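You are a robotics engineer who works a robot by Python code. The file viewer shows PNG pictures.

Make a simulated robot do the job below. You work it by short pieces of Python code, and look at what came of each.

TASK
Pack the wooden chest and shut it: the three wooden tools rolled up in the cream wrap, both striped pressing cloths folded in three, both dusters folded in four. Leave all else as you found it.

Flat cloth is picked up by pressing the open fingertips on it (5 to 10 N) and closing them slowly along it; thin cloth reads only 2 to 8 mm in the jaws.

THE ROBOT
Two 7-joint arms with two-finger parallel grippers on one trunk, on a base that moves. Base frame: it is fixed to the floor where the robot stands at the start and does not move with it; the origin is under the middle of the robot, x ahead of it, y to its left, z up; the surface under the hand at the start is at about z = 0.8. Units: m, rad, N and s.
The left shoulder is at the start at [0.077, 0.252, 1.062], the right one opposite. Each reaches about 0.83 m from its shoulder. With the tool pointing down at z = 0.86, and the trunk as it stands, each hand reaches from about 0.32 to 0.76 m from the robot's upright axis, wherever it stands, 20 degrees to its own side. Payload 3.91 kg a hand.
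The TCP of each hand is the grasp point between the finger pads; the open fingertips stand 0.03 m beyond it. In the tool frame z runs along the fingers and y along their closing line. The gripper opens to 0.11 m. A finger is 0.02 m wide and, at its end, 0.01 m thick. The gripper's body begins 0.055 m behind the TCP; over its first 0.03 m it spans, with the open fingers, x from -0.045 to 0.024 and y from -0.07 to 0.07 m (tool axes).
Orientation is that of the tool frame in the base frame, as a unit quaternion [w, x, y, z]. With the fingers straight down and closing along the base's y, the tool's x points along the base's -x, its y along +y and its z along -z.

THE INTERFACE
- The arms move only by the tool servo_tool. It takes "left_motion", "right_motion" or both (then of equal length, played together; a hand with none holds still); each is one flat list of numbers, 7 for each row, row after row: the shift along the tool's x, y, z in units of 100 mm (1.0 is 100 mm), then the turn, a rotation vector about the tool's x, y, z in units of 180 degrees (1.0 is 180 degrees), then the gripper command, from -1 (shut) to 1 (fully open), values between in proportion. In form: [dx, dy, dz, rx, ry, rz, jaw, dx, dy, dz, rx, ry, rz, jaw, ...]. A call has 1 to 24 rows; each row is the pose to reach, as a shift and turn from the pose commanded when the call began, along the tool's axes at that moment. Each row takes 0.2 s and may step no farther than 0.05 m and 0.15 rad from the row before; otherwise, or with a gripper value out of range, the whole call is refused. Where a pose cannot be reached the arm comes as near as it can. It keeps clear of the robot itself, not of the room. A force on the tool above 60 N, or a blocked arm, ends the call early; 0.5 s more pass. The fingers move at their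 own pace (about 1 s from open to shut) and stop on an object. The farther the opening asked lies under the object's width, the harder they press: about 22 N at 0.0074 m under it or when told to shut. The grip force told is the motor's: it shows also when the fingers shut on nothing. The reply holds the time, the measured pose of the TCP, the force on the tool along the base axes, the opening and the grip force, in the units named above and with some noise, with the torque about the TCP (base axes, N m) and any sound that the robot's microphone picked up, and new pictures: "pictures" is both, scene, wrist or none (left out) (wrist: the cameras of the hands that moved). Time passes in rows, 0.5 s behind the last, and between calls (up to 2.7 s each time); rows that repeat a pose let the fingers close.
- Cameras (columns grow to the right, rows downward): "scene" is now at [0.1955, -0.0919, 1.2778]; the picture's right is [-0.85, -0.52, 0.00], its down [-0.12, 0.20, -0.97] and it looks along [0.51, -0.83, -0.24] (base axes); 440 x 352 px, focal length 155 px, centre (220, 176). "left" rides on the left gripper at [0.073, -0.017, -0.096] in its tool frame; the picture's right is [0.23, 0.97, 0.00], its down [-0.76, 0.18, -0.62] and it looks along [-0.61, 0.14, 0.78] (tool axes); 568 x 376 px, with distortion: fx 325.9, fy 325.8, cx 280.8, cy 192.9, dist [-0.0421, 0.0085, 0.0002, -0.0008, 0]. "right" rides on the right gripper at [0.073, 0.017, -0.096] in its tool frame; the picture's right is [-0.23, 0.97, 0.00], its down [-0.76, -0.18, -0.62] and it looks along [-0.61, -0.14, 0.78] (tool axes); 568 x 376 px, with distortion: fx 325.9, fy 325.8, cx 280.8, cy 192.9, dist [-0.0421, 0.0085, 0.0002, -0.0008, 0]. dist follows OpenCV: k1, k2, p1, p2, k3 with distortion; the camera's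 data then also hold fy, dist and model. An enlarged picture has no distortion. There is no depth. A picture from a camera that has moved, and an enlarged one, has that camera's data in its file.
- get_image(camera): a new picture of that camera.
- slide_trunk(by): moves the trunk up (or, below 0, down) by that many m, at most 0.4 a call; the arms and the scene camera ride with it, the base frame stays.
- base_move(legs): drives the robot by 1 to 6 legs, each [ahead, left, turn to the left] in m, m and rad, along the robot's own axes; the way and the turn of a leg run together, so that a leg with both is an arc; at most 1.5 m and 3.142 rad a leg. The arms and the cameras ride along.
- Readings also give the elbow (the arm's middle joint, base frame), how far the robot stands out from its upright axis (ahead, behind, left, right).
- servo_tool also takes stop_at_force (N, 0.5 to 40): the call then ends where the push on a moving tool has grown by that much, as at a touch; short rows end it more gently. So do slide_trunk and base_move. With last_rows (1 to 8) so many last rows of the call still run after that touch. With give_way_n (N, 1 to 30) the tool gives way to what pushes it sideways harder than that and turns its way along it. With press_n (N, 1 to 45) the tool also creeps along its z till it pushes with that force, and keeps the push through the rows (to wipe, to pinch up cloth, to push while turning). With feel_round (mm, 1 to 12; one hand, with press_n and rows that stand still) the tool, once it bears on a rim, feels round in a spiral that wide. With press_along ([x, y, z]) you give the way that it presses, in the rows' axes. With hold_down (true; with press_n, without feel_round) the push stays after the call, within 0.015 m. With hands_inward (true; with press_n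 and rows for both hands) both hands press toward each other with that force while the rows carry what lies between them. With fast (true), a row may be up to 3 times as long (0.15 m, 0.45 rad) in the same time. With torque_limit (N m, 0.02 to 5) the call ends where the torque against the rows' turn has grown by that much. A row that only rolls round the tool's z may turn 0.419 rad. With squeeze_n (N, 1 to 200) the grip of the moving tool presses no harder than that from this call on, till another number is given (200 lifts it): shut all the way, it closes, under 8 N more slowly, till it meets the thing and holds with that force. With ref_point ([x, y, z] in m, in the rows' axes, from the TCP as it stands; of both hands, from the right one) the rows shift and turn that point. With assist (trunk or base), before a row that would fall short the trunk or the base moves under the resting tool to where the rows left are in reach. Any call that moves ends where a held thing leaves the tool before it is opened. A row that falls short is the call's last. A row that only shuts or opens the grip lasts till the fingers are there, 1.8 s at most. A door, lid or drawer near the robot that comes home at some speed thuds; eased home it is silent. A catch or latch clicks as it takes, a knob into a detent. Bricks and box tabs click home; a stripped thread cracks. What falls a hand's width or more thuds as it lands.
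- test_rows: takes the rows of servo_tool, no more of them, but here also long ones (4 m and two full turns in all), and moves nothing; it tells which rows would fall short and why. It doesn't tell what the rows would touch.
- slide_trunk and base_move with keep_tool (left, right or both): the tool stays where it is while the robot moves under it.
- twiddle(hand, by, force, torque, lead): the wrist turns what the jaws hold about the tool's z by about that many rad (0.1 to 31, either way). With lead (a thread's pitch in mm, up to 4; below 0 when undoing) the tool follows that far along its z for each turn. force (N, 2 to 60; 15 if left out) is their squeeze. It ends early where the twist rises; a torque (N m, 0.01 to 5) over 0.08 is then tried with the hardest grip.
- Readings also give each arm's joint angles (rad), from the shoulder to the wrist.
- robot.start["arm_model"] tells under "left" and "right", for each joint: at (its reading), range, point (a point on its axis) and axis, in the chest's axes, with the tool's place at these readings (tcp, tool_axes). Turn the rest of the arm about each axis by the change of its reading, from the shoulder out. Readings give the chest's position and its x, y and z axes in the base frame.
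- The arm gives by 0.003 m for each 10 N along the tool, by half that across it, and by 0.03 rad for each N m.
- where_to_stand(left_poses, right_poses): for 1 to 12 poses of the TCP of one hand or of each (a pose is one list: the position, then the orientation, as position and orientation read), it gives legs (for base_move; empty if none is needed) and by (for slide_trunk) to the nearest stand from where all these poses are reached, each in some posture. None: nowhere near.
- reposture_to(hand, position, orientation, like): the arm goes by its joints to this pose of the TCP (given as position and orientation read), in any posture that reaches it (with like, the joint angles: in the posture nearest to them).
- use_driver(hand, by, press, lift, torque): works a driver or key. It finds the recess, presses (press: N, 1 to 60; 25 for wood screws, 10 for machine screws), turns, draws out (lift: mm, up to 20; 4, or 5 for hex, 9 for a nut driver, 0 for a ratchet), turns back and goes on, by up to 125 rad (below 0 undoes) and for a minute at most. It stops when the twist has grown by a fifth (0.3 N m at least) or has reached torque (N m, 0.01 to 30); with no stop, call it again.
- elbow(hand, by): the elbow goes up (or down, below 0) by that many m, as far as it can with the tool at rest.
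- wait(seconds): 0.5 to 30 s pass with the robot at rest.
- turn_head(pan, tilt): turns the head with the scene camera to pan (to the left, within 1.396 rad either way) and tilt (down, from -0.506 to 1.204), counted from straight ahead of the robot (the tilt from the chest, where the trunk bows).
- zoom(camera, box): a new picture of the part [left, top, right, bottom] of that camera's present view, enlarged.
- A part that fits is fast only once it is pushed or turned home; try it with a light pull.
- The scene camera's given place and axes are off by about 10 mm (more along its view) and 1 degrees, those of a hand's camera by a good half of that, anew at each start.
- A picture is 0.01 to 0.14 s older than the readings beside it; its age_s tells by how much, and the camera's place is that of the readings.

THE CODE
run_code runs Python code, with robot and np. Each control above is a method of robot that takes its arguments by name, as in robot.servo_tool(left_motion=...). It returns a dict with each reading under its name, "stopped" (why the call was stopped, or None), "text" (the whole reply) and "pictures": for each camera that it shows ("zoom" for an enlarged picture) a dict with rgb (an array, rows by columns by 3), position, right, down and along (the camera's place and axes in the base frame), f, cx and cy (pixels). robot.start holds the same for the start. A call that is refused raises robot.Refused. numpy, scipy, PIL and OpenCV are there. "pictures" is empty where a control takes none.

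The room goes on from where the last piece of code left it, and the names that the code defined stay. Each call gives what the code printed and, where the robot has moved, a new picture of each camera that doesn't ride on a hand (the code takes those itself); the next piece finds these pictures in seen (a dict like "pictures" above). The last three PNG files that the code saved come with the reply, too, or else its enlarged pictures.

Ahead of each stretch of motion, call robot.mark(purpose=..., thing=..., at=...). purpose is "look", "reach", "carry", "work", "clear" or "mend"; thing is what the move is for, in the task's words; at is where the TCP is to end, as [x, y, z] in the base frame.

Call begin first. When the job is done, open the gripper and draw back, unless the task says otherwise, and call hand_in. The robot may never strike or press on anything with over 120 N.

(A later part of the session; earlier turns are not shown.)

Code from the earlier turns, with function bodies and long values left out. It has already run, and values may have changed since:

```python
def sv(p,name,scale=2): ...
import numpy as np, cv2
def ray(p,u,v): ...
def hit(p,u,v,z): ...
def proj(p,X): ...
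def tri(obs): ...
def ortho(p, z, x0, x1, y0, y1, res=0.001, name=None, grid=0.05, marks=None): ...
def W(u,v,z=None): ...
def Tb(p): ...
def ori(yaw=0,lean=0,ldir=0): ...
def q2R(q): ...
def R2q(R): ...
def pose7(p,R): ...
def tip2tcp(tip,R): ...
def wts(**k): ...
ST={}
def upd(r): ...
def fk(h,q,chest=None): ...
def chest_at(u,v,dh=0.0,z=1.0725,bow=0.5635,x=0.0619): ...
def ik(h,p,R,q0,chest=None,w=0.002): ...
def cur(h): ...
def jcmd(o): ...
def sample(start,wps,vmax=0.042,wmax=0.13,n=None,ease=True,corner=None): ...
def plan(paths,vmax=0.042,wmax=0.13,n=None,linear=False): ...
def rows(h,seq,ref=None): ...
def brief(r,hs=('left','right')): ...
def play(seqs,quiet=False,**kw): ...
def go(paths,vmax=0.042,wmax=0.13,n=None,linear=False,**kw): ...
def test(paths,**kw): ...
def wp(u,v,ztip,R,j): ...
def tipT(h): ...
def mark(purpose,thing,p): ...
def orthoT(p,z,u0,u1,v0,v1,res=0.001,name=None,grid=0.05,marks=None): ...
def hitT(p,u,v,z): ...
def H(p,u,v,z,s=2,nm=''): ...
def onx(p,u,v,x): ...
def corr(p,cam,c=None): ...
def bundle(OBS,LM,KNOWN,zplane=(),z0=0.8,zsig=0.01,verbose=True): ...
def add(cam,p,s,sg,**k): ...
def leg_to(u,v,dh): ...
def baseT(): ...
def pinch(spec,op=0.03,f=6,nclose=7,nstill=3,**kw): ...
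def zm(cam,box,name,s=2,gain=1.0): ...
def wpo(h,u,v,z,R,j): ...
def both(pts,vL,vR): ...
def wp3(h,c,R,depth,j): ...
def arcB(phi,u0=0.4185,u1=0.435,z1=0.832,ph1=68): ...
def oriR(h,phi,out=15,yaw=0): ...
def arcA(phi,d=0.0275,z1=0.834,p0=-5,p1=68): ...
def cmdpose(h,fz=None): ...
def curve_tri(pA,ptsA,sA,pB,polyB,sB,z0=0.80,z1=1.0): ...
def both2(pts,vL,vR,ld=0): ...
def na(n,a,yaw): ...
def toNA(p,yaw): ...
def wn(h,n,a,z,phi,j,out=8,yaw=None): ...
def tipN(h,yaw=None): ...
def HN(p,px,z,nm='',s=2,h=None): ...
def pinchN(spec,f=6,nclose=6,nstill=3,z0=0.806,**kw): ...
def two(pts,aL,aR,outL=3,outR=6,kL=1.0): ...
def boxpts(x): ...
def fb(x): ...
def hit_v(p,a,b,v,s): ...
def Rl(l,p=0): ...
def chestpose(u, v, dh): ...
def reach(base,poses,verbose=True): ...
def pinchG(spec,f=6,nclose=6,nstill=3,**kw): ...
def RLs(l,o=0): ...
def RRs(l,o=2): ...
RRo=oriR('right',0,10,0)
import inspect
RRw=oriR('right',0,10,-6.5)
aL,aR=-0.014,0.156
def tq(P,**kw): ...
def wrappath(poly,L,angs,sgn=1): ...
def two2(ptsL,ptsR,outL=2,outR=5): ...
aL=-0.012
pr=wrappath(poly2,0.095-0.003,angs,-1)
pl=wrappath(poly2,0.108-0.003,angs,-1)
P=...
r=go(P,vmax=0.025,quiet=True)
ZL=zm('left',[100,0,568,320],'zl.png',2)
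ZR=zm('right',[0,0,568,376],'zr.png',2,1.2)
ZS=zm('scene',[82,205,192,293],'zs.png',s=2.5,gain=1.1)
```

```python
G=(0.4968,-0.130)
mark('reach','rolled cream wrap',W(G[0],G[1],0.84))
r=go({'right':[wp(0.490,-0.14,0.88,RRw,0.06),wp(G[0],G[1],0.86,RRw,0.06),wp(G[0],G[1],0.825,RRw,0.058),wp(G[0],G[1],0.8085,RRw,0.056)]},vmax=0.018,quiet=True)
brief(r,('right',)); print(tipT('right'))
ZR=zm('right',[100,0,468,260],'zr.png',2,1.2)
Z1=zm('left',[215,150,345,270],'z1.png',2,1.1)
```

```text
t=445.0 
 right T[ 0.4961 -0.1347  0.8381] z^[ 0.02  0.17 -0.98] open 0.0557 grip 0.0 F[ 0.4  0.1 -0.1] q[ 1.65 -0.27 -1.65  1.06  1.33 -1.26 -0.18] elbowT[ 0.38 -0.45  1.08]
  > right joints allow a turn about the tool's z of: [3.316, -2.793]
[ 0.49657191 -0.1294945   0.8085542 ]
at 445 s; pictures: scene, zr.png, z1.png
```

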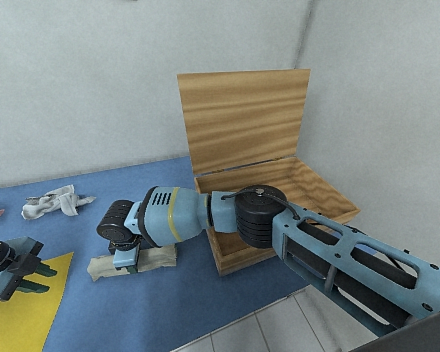

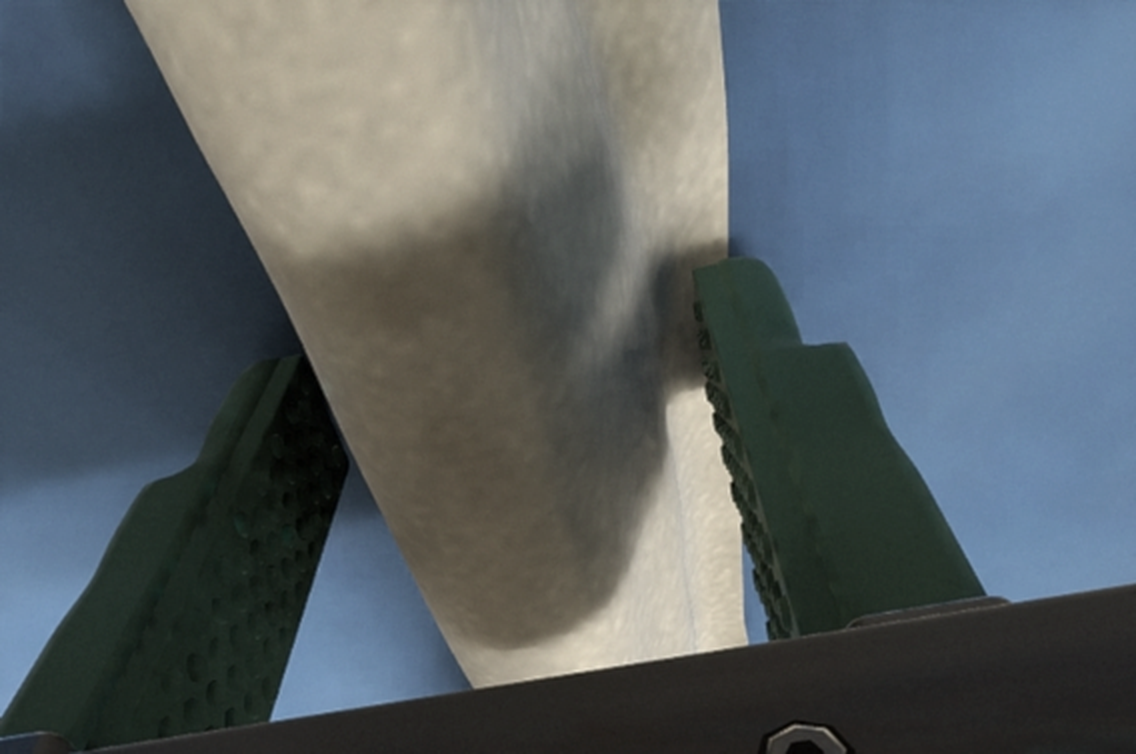

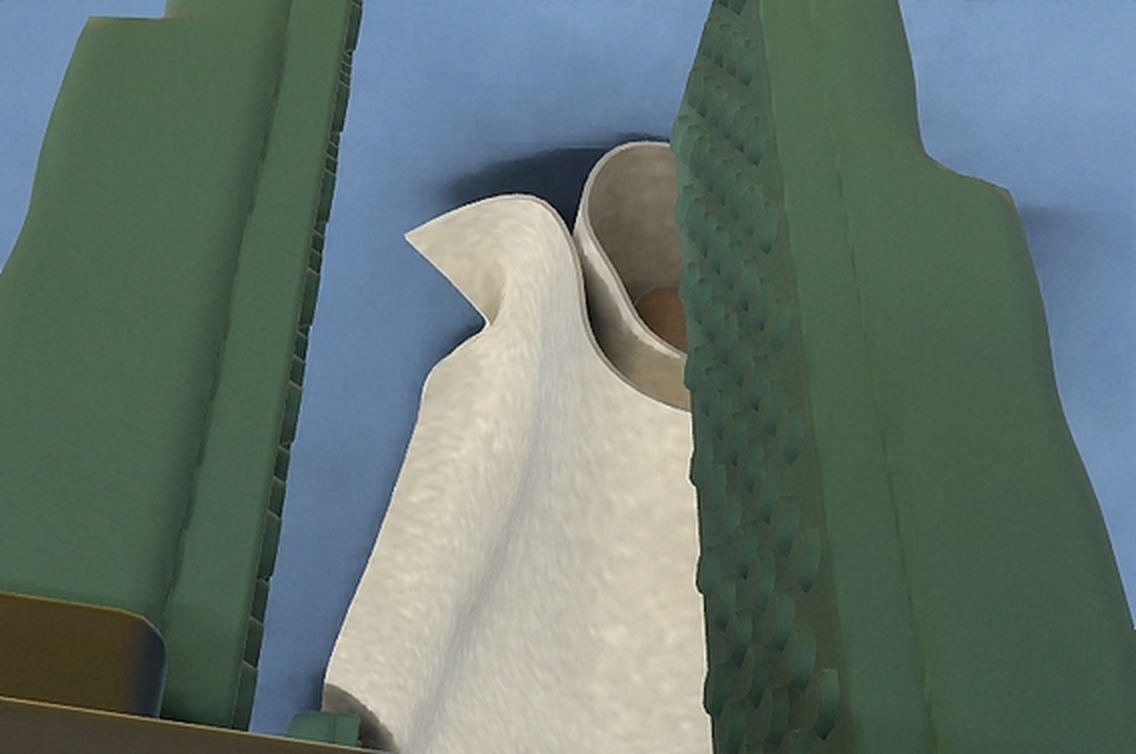

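```python
r=play({'right':[wp(G[0],G[1],0.8085,RRw,0.0)]},squeeze_n=6,quiet=True)
brief(r,('right',))
ZR=zm('right',[100,0,468,260],'zr.png',2,1.2)
Z1=zm('left',[215,150,345,270],'z1.png',2,1.1)
```

```text
t=446.3 
 right T[ 0.4964 -0.1355  0.8384] z^[ 0.02  0.18 -0.98] open 0.0407 grip 0.2 F[-0.1 -0.2  0.3] q[ 1.66 -0.27 -1.67  1.06  1.35 -1.24 -0.18] elbowT[ 0.38 -0.45  1.08]
  > right joints allow a turn about the tool's z of: [3.316, -2.793]
at 448 s; pictures: scene, zr.png, z1.png
```

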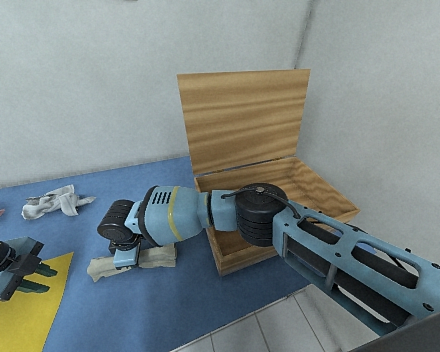

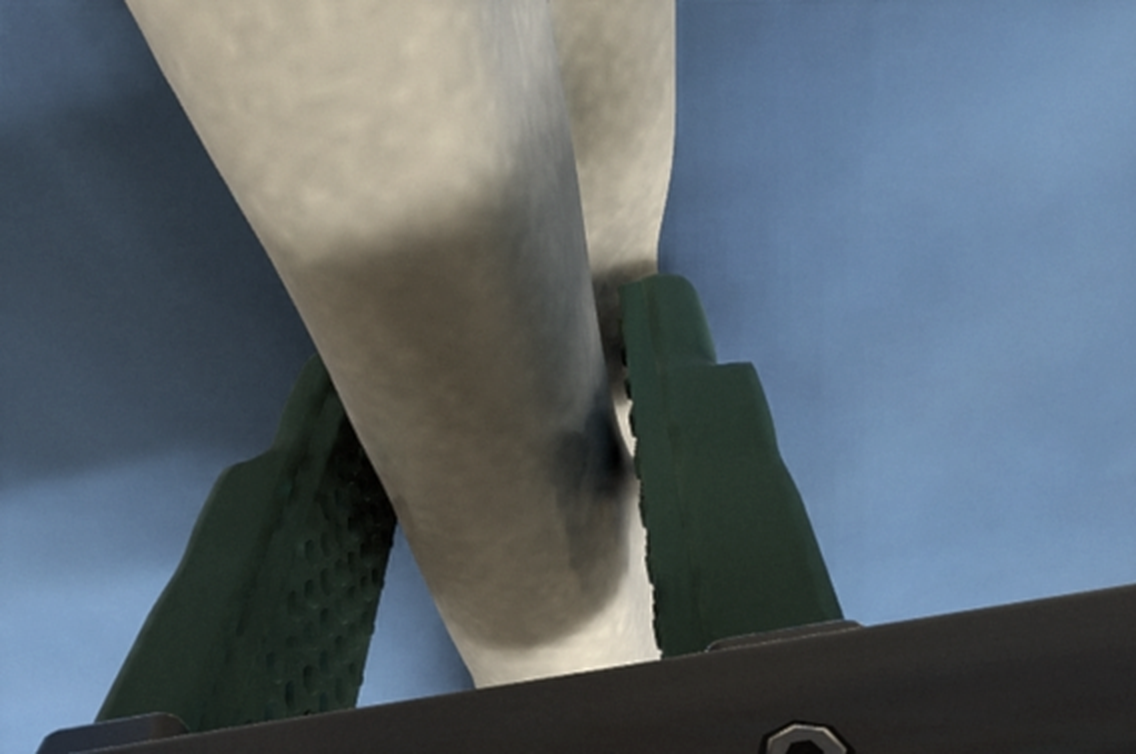

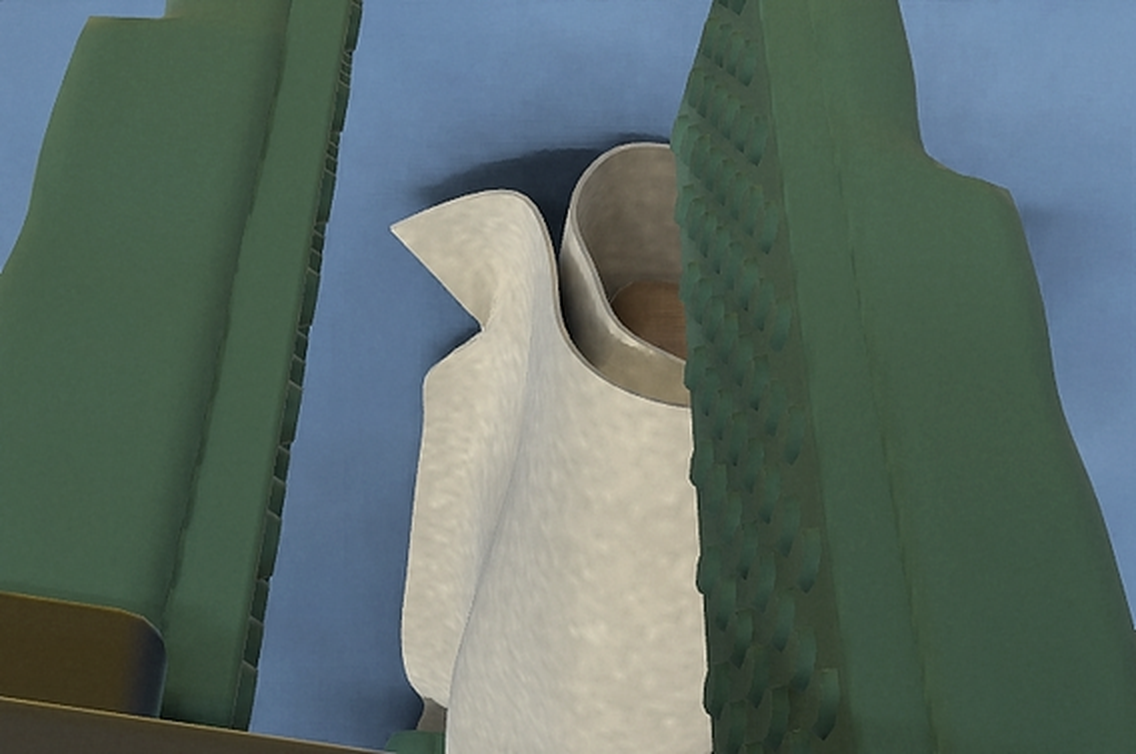

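```python
r=upd(robot.wait(seconds=0.5)); brief(r,('right',))
ZR=zm('right',[100,0,468,260],'zr.png',2,1.2)
```

```text
t=452.1 
 right T[ 0.4965 -0.1353  0.8388] z^[ 0.02  0.18 -0.98] open 0.0264 grip 6.5 F[-0.  -0.4  2.9] q[ 1.66 -0.27 -1.67  1.06  1.35 -1.24 -0.18] elbowT[ 0.38 -0.45  1.08]
at 453 s; pictures: scene, zr.png
```

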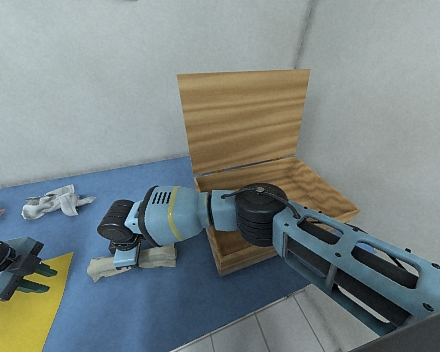

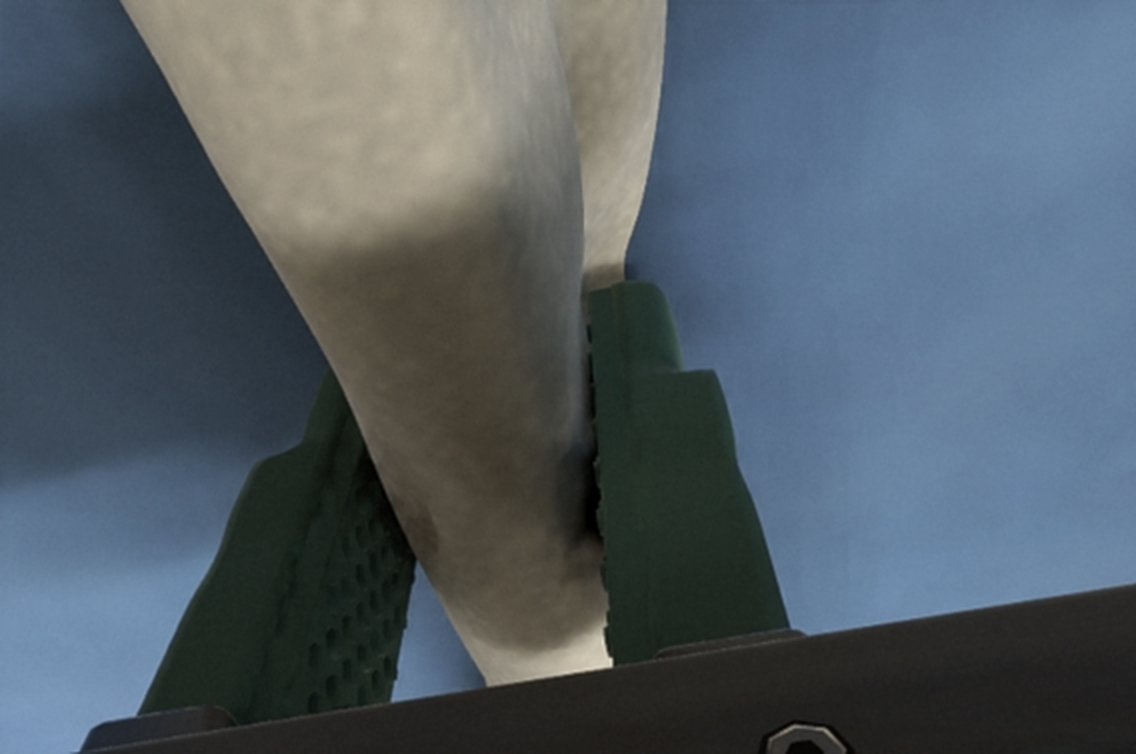

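```python
RR3=oriR('right',0,10,-3)
mark('carry','rolled cream wrap',W(0.459,-0.537,0.85))
P=[wp(G[0],G[1],0.82,RRw,0),wp(0.496,-0.135,0.86,RRw,0),wp(0.494,-0.17,0.93,RRw,0),wp(0.49,-0.235,0.968,RRw,0),wp(0.48,-0.38,0.973,RR3,0),wp(0.473,-0.50,0.968,RRo,0),wp(0.470,-0.531,0.93,RRo,0),wp(0.470,-0.533,0.87,RRo,0),wp(0.467,-0.533,0.842,RRo,0),wp(0.460,-0.533,0.825,RRo,0)]
test({'right':P},vmax=0.036)
r=go({'right':P},vmax=0.036,quiet=True); brief(r,('right',)); print(r['stopped'])
if r['right_opening']>0.02:
    r=go({'right':[wp(0.459,-0.533,0.8185,RRo,0)]},vmax=0.004,quiet=True,stop_at_force=3); brief(r,('right',)); print(r['stopped'],tipT('right'))
ZR=zm('right',[0,0,568,376],'zr.png',2,1.2)
ZS=zm('scene',[200,180,310,268],'zs.png',s=2.5,gain=1.2)
```

```text
N 18 every row is in reach
t=458.2 
 right T[ 0.4586 -0.5386  0.8548] z^[ 0.    0.17 -0.98] open 0.0262 grip 5.1 F[ 0.3 -0.4 -0.2] q[ 1.59  0.92 -1.53  1.96  1.36 -1.28 -0.6 ] elbowT[ 0.27 -0.81  1.1 ]
  > right joints allow a turn about the tool's z of: [3.665, -2.443]
None
t=459.6 
 right T[ 0.4595 -0.5385  0.8539] z^[ 0.    0.17 -0.98] open 0.0260 grip 5.3 F[ 0.4 -0.2  0.5] q[ 1.59  0.92 -1.52  1.96  1.36 -1.28 -0.6 ] elbowT[ 0.27 -0.81  1.1 ]
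 STOPPED: stopped in row 2 (right hand): the force on the tool changed by as much as was asked; the commanded pose now lies on the row's line, as far along as the tool got
  > right joints allow a turn about the tool's z of: [3.665, -2.443]
  > stopped in row 2 (right hand): the force on the tool changed by as much as was asked; the commanded pose now lies on the row's line, as far along as the tool got
stopped in row 2 (right hand): the force on the tool changed by as much as was asked; the commanded pose now lies on the row's line, as far along as the tool got [ 0.4596364  -0.53333231  0.82435225]
at 460 s; pictures: scene, zr.png, zs.png
```

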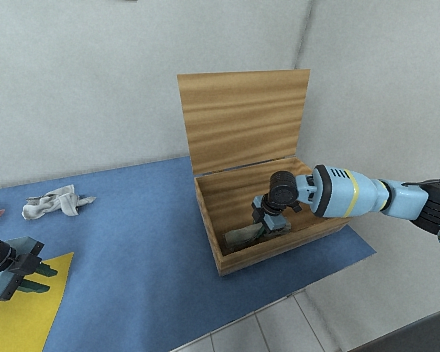

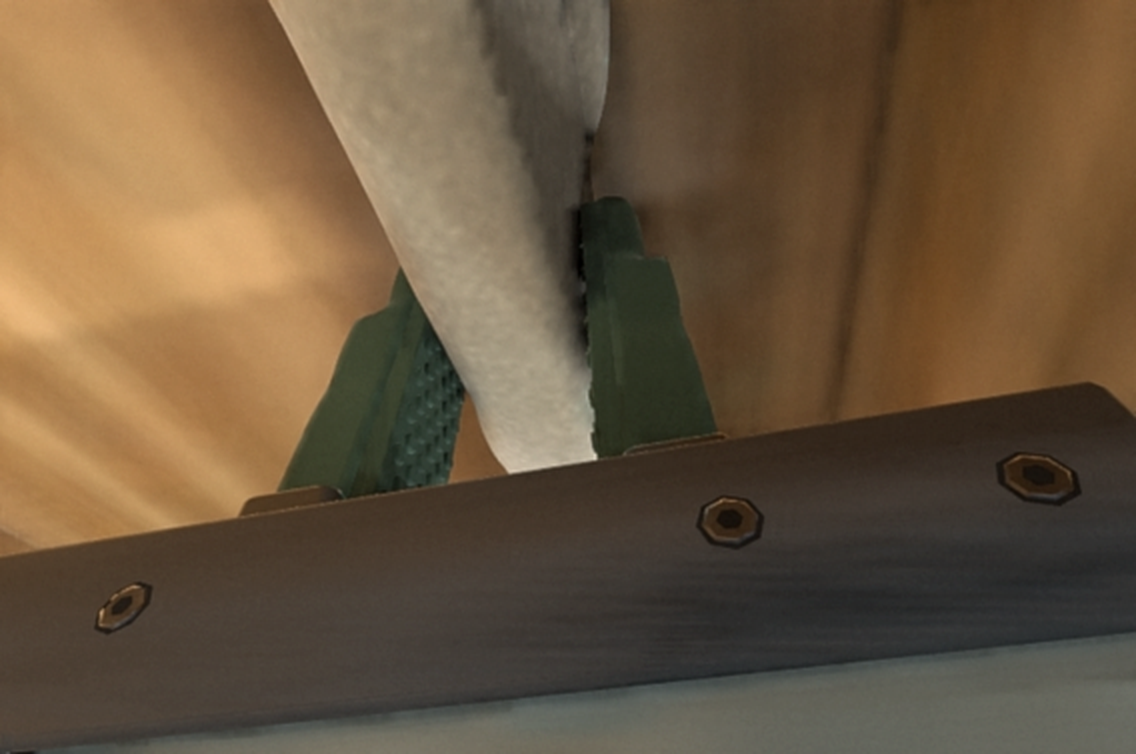

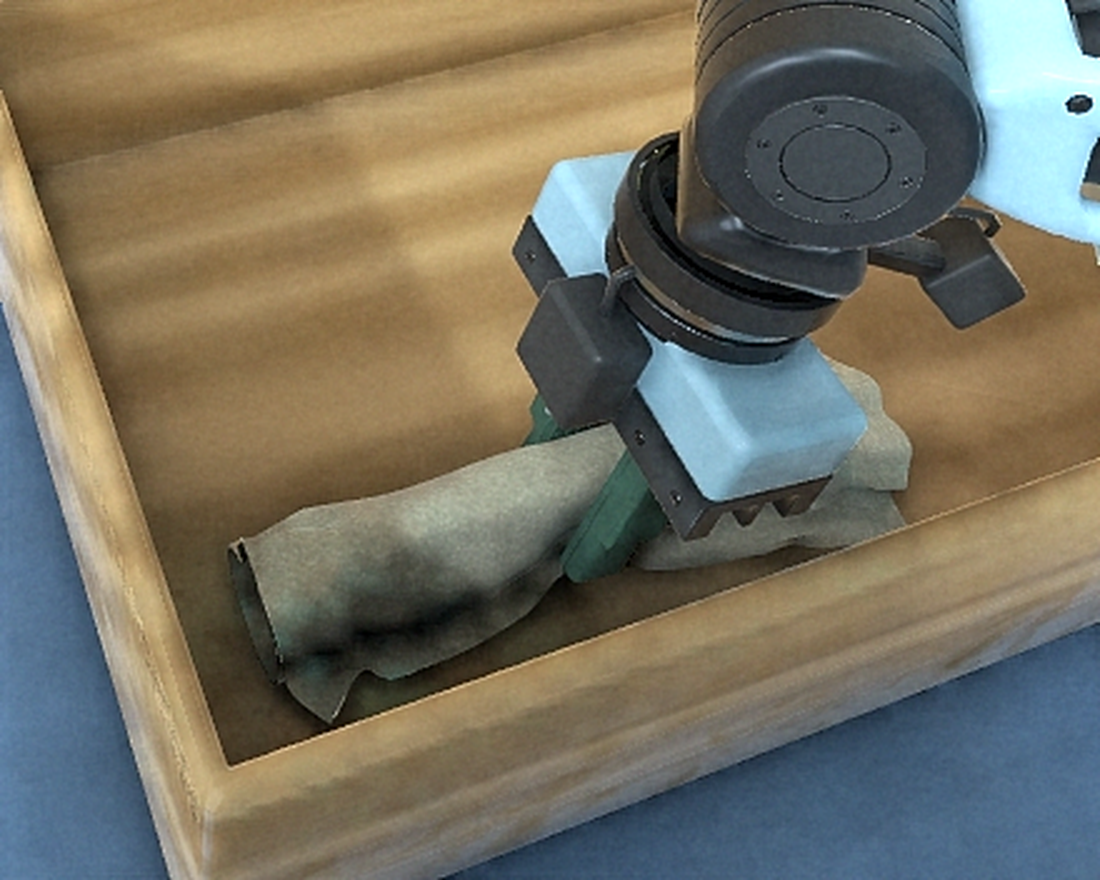

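```python
mark('clear','rolled cream wrap',W(0.46,-0.545,0.93))
r=play({'right':[wp(0.4595,-0.533,0.8232,RRo,0.032),wp(0.4595,-0.533,0.823,RRo,0.042),wp(0.4595,-0.533,0.823,RRo,0.05)]},quiet=True); brief(r,('right',))
r=go({'right':[wp(0.4595,-0.533,0.84,RRo,0.052),wp(0.46,-0.535,0.88,RRo,0.052),wp(0.47,-0.545,0.92,RRo,0.052),wp(0.47,-0.55,0.975,RRo,0.04)]},vmax=0.03,quiet=True,squeeze_n=200); brief(r,('right',))
ZR=zm('right',[100,60,468,300],'zr.png',2,1.2)
ZS=zm('scene',[200,190,310,278],'zs.png',s=2.5,gain=1.2)
```

```text
t=460.7 
 right T[ 0.4586 -0.5384  0.852 ] z^[-0.    0.18 -0.98] open 0.0502 grip 0.0 F[-0.1  0.1  0.2] q[ 1.59  0.92 -1.53  1.96  1.36 -1.28 -0.61] elbowT[ 0.27 -0.81  1.09]
  > right joints allow a turn about the tool's z of: [3.665, -2.269]
t=462.5 
 right T[ 0.4701 -0.5543  1.0054] z^[ 0.    0.17 -0.99] open 0.0403 grip 0.0 F[-0.1 -0.   0. ] q[ 1.84  0.96 -1.37  2.    1.65 -1.55 -0.61] elbowT[ 0.27 -0.82  1.16]
  > right joints allow a turn about the tool's z of: [3.491, -2.269]
at 462 s; pictures: scene, zr.png, zs.png
```

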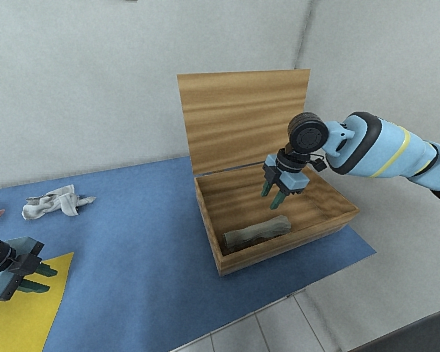

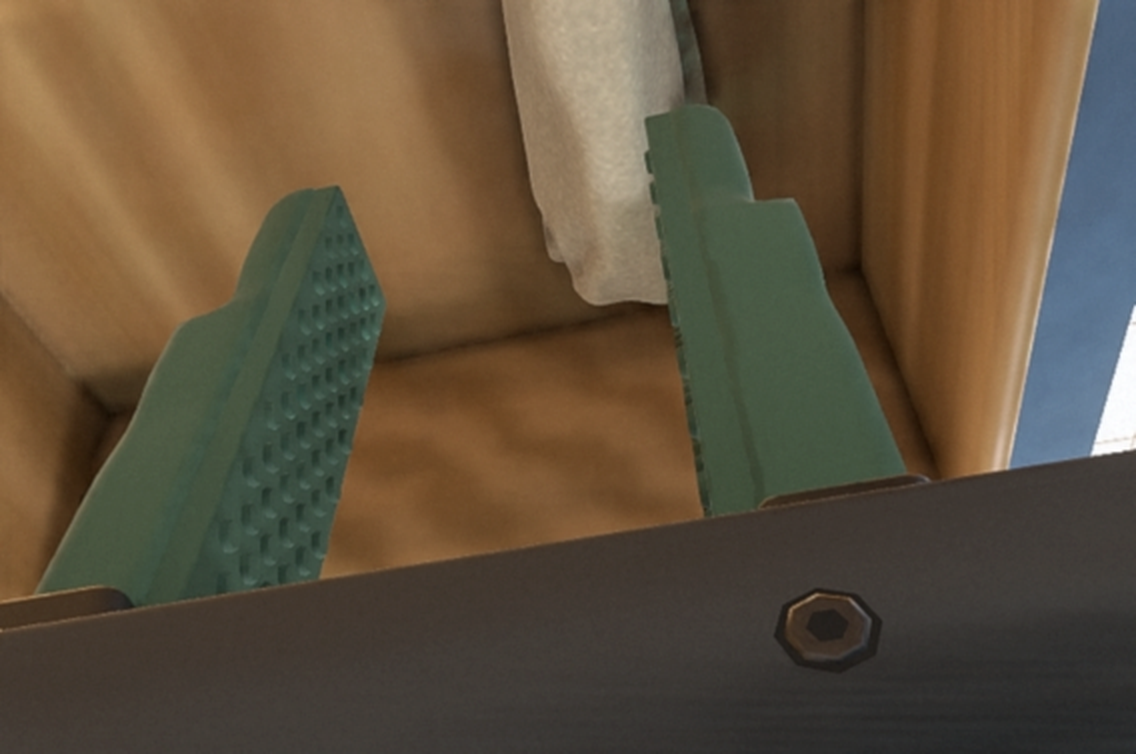

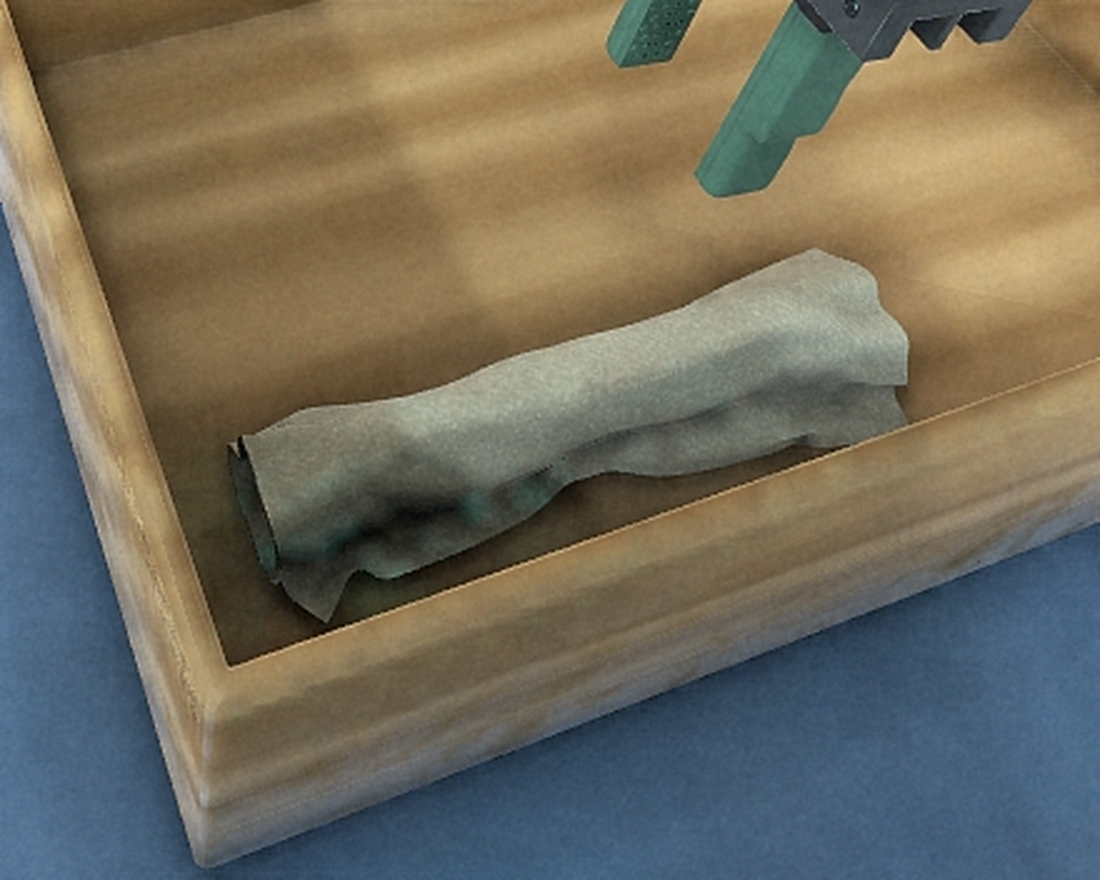

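```python
ZG=zm('scene',[14,170,104,235],'zg.png',s=2.5,gain=1.1)
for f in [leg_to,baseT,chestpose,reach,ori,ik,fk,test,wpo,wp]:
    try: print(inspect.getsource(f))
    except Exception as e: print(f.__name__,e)
print(ST['text'][-900:])
```

```text
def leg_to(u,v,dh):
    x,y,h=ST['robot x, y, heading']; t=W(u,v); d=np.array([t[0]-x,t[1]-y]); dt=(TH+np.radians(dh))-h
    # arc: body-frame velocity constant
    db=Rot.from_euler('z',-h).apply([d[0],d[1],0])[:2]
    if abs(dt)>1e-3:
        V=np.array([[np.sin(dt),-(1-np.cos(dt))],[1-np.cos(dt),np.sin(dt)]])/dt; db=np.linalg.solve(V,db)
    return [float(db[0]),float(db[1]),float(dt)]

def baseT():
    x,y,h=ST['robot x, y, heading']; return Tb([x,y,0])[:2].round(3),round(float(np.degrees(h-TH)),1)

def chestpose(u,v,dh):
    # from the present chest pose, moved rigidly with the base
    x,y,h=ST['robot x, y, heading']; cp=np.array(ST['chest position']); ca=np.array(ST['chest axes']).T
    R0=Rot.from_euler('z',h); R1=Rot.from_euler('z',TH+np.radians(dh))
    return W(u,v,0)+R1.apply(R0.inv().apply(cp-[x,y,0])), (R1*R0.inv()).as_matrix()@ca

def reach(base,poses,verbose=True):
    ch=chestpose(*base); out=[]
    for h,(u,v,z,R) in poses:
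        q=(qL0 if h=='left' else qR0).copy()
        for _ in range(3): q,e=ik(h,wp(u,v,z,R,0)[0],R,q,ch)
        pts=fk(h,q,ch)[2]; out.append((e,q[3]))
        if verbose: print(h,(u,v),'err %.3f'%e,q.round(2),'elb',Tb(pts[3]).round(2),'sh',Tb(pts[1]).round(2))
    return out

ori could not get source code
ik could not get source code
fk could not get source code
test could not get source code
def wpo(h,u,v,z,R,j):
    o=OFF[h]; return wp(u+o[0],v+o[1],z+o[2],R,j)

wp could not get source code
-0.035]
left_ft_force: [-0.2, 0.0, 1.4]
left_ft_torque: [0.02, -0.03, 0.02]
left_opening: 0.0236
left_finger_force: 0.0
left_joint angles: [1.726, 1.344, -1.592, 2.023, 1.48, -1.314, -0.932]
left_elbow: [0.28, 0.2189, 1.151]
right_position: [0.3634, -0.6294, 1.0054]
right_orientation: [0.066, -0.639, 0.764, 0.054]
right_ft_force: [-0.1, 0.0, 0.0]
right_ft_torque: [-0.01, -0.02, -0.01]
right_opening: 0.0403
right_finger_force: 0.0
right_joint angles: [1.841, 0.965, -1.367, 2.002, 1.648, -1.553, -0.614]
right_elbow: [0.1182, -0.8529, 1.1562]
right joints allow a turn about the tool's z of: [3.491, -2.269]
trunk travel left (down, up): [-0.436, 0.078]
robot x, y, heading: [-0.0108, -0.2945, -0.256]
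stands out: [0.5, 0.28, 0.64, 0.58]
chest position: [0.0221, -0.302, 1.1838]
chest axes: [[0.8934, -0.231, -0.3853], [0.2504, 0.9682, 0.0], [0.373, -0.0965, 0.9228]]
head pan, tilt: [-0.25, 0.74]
at 462 s; pictures: zg.png
```

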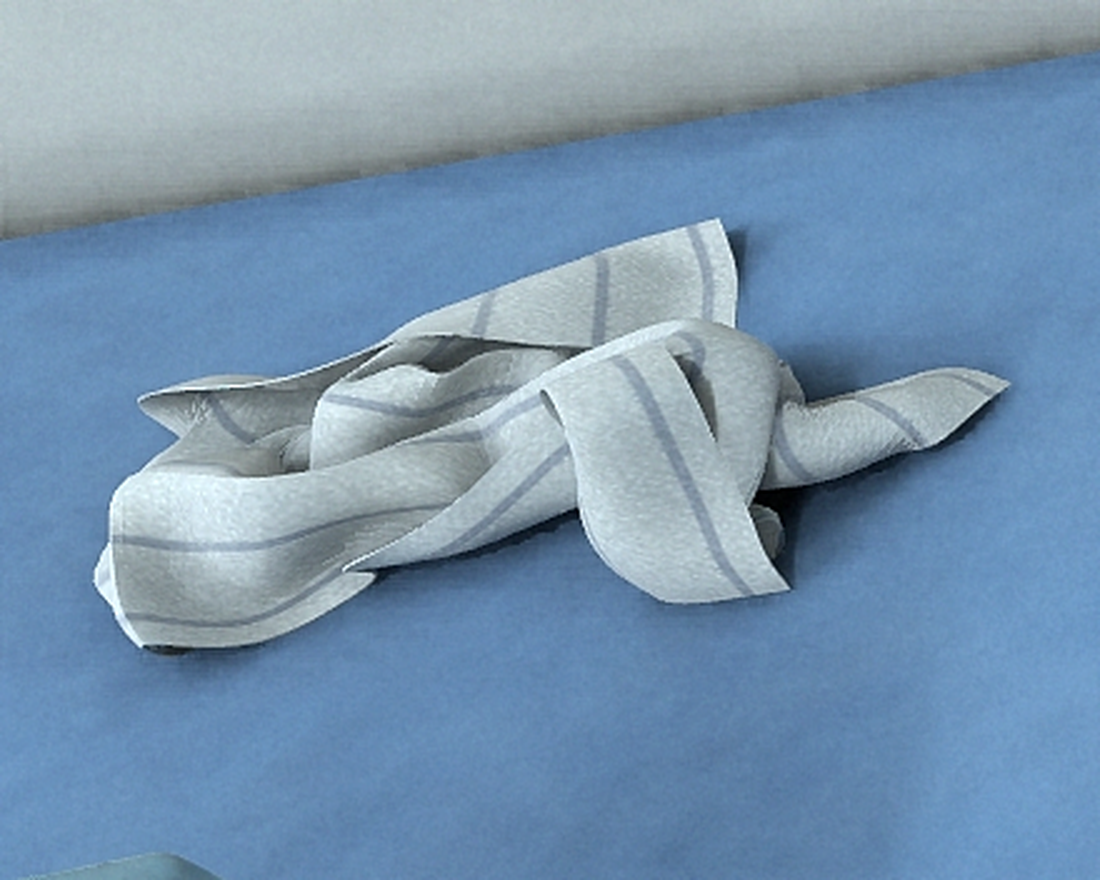

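```python
for nm,px,z in [('A',(790,590),0.802),('A2',(665,603),0.802),('A3',(750,505),0.805),('E',(143,648),0.806),('E2',(375,575),0.803),('E3',(112,500),0.83),('B',(718,218),0.815),('C',(1010,382),0.805),('s1',(700,230),0.815),('s2',(602,255),0.815),('s3',(490,290),0.815)]: H(ZG,px[0],px[1],z,2.5,nm)
print('pinch')
for phi in (0,15,30):
    print(phi)
    reach((0.042,0.19,0),[('left',(0.775,0.265,0.803,oriR('left',phi,5,0))),('right',(0.76,0.125,0.803,oriR('right',phi,5,0))),('left',(0.775,0.265,0.803,ori(0,phi,180))),('right',(0.76,0.125,0.803,ori(0,phi,180)))])
print('chest')
for base in [(0.042,-0.34,-5),(0.035,-0.36,-12)]:
  print(base)
  for (u,z,phi) in [(0.66,1.28,50),(0.66,1.12,40),(0.55,1.03,30),(0.67,0.92,25),(0.55,0.82,25)]:
    reach(base,[('left',(u,-0.41,z,oriR('left',phi,-12,0))),('right',(u,-0.70,z,oriR('right',phi,0,0)))])
```

```text
A [0.7414 0.1063 0.802 ]
A2 [0.7476 0.1426 0.802 ]
A3 [0.7807 0.1275 0.805 ]
E [0.7725 0.2864 0.806 ]
E2 [0.7864 0.2343 0.803 ]
E3 [0.8167 0.2986 0.83  ]
B [0.9262 0.176  0.815 ]
C [0.8149 0.0586 0.805 ]
s1 [0.9208 0.1801 0.815 ]
s2 [0.9163 0.2097 0.815 ]
s3 [0.9076 0.2411 0.815 ]
pinch
0
left (0.775, 0.265) err 0.055 [ 1.72 -0.14 -1.46  0.19  1.44 -1.15 -1.26] elb [0.41 0.37 1.1 ] sh [0.09 0.44 1.18]
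right (0.76, 0.125) err 0.045 [ 1.75 -0.15 -1.87  0.19  1.86 -1.14 -1.24] elb [0.41 0.02 1.1 ] sh [ 0.09 -0.06  1.18]
left (0.775, 0.265) err 0.058 [ 1.72 -0.16 -1.51  0.19  1.41 -1.16  0.36] elb [0.41 0.36 1.1 ] sh [0.09 0.44 1.18]
right (0.76, 0.125) err 0.048 [ 1.76 -0.18 -1.93  0.19  1.84 -1.15  0.37] elb [0.41 0.03 1.1 ] sh [ 0.09 -0.06  1.18]
15
left (0.775, 0.265) err 0.017 [ 1.7  -0.15 -1.52  0.19  1.41 -1.   -1.23] elb [0.41 0.36 1.09] sh [0.09 0.44 1.18]
right (0.76, 0.125) err 0.006 [ 1.74 -0.17 -1.94  0.19  1.84 -0.99 -1.21] elb [0.41 0.02 1.09] sh [ 0.09 -0.06  1.18]
left (0.775, 0.265) err 0.020 [ 1.7  -0.18 -1.55  0.19  1.34 -1.02  0.42] elb [0.4  0.35 1.09] sh [0.09 0.44 1.18]
right (0.76, 0.125) err 0.010 [ 1.74 -0.2  -2.01  0.19  1.8  -1.01  0.44] elb [0.4  0.03 1.09] sh [ 0.09 -0.06  1.18]
30
left (0.775, 0.265) err 0.000 [ 1.7   0.07 -1.69  0.71  1.17 -0.82 -0.77] elb [0.41 0.44 1.08] sh [0.09 0.44 1.18]
right (0.76, 0.125) err 0.000 [ 1.86  0.07 -2.12  0.85  1.44 -0.68 -0.58] elb [ 0.43 -0.06  1.13] sh [ 0.09 -0.06  1.18]
left (0.775, 0.265) err 0.000 [ 1.66  0.02 -1.58  0.65  1.   -0.93  0.82] elb [0.41 0.42 1.08] sh [0.09 0.44 1.18]
right (0.76, 0.125) err 0.000 [ 1.83  0.03 -2.06  0.8   1.33 -0.79  1.04] elb [ 0.42 -0.04  1.12] sh [ 0.09 -0.06  1.18]
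chest
(0.042, -0.34, -5)
left (0.66, -0.41) err 0.000 [ 2.5  -0.09 -1.57  1.09  1.17 -1.7  -0.32] elb [ 0.39 -0.17  1.34] sh [ 0.12 -0.09  1.18]
right (0.66, -0.7) err 0.000 [ 2.64  0.88 -1.79  1.56  1.49 -1.16 -0.92] elb [ 0.24 -0.85  1.32] sh [ 0.07 -0.59  1.18]
left (0.66, -0.41) err 0.000 [ 2.26 -0.04 -1.64  1.24  1.15 -1.66 -0.18] elb [ 0.43 -0.16  1.27] sh [ 0.12 -0.09  1.18]
right (0.66, -0.7) err 0.000 [ 2.45  0.92 -1.91  1.68  1.41 -1.05 -0.82] elb [ 0.25 -0.86  1.27] sh [ 0.07 -0.59  1.18]
left (0.55, -0.41) err 0.000 [ 2.13  0.01 -1.62  1.59  1.23 -1.78  0.11] elb [ 0.44 -0.15  1.23] sh [ 0.12 -0.09  1.18]
right (0.55, -0.7) err 0.000 [ 2.37  1.14 -1.91  2.05  1.33 -1.17 -0.69] elb [ 0.2  -0.9   1.23] sh [ 0.07 -0.59  1.18]
left (0.67, -0.41) err 0.000 [ 1.93 -0.11 -1.74  0.99  1.15 -1.47 -0.28] elb [ 0.44 -0.19  1.16] sh [ 0.12 -0.09  1.18]
right (0.67, -0.7) err 0.000 [ 2.17  0.76 -2.07  1.45  1.48 -0.88 -0.89] elb [ 0.31 -0.83  1.21] sh [ 0.07 -0.59  1.18]
left (0.55, -0.41) err 0.000 [ 1.78 -0.04 -1.84  1.42  0.99 -1.53  0.13] elb [ 0.43 -0.16  1.11] sh [ 0.12 -0.09  1.18]
right (0.55, -0.7) err 0.000 [ 1.99  1.   -2.09  1.87  0.99 -0.83 -0.5 ] elb [ 0.25 -0.88  1.17] sh [ 0.07 -0.59  1.18]
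(0.035, -0.36, -12)
left (0.66, -0.41) err 0.000 [ 2.5   0.14 -1.58  1.31  1.15 -1.78 -0.25] elb [ 0.42 -0.16  1.34] sh [ 0.14 -0.12  1.18]
right (0.66, -0.7) err 0.000 [ 2.6   0.64 -1.8   1.42  1.56 -1.07 -0.93] elb [ 0.23 -0.84  1.34] sh [ 0.03 -0.62  1.18]
left (0.66, -0.41) err 0.000 [ 2.25  0.19 -1.64  1.45  1.14 -1.72 -0.11] elb [ 0.46 -0.15  1.27] sh [ 0.14 -0.12  1.18]
right (0.66, -0.7) err 0.000 [ 2.42  0.66 -1.91  1.53  1.48 -0.98 -0.83] elb [ 0.25 -0.85  1.29] sh [ 0.03 -0.62  1.18]
left (0.55, -0.41) err 0.000 [ 2.12  0.22 -1.62  1.77  1.24 -1.82  0.18] elb [ 0.47 -0.15  1.23] sh [ 0.14 -0.12  1.18]
right (0.55, -0.7) err 0.000 [ 2.37  0.87 -1.95  1.92  1.38 -1.07 -0.66] elb [ 0.2  -0.89  1.26] sh [ 0.03 -0.62  1.18]
left (0.67, -0.41) err 0.000 [ 1.95  0.15 -1.74  1.24  1.13 -1.51 -0.17] elb [ 0.47 -0.17  1.16] sh [ 0.14 -0.12  1.18]
right (0.67, -0.7) err 0.000 [ 2.12  0.5  -2.03  1.27  1.56 -0.88 -0.96] elb [ 0.3  -0.81  1.21] sh [ 0.03 -0.62  1.18]
left (0.55, -0.41) err 0.000 [ 1.78  0.18 -1.83  1.6   0.97 -1.57  0.22] elb [ 0.46 -0.16  1.11] sh [ 0.14 -0.12  1.18]
right (0.55, -0.7) err 0.000 [ 1.99  0.75 -2.08  1.74  1.06 -0.81 -0.51] elb [ 0.25 -0.87  1.17] sh [ 0.03 -0.62  1.18]
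at 462 s; pictures: none, as the robot has not moved
```

```python
mark('reach','grey striped pressing cloth',W(0.47,-0.05,1.0))
lg=leg_to(0.040,0.20,0); print(lg)
r=upd(robot.base_move(legs=[lg])); print(r['stopped'],baseT())
r=upd(robot.turn_head(pan=0.0,tilt=0.45))
PS=corr(r['pictures']['scene'],'scene'); sv(PS,'s.png',2.5)
print(tipT('left'),tipT('right'))
```

```text
[-0.020771159091809904, 0.49136965477656996, 0.07623108704458406]
None (array([0.038, 0.193]), 0.2)
[0.44051943 0.57550378 0.864513  ] [ 0.4855838  -0.031292    0.97534012]
at 469 s; pictures: scene, s.png
```

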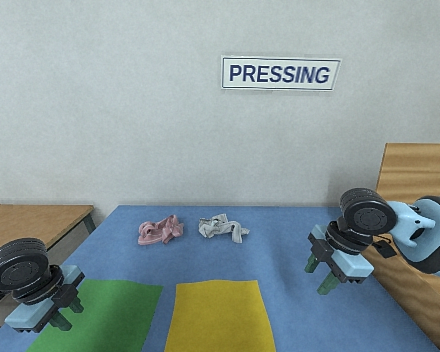

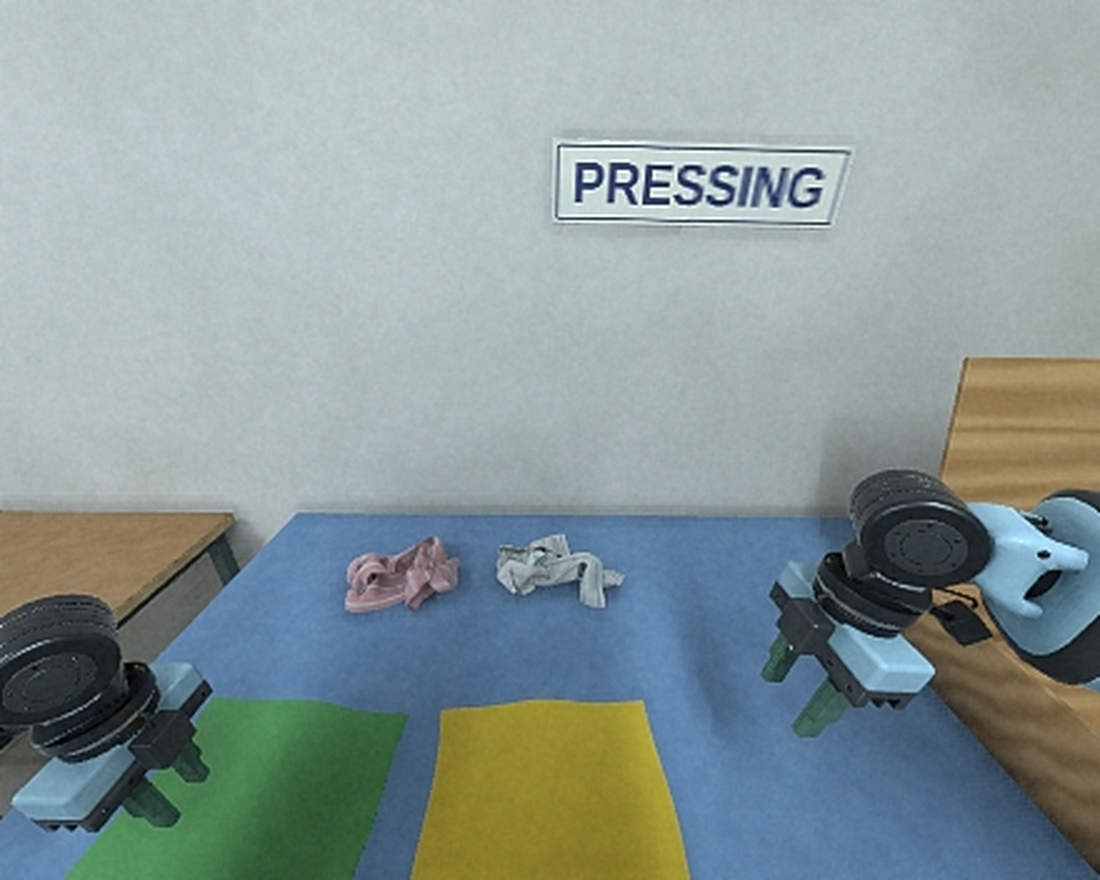

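```python
ZG2=zm('scene',[190,200,258,254],'zg.png',s=3,gain=1.1)
ZP2=zm('scene',[128,202,196,256],'zp.png',s=3,gain=1.1)
print(Tb(ZG2['position']))
```

```text
[0.25079631 0.21241199 1.36984767]
at 469 s; pictures: zg.png, zp.png
```

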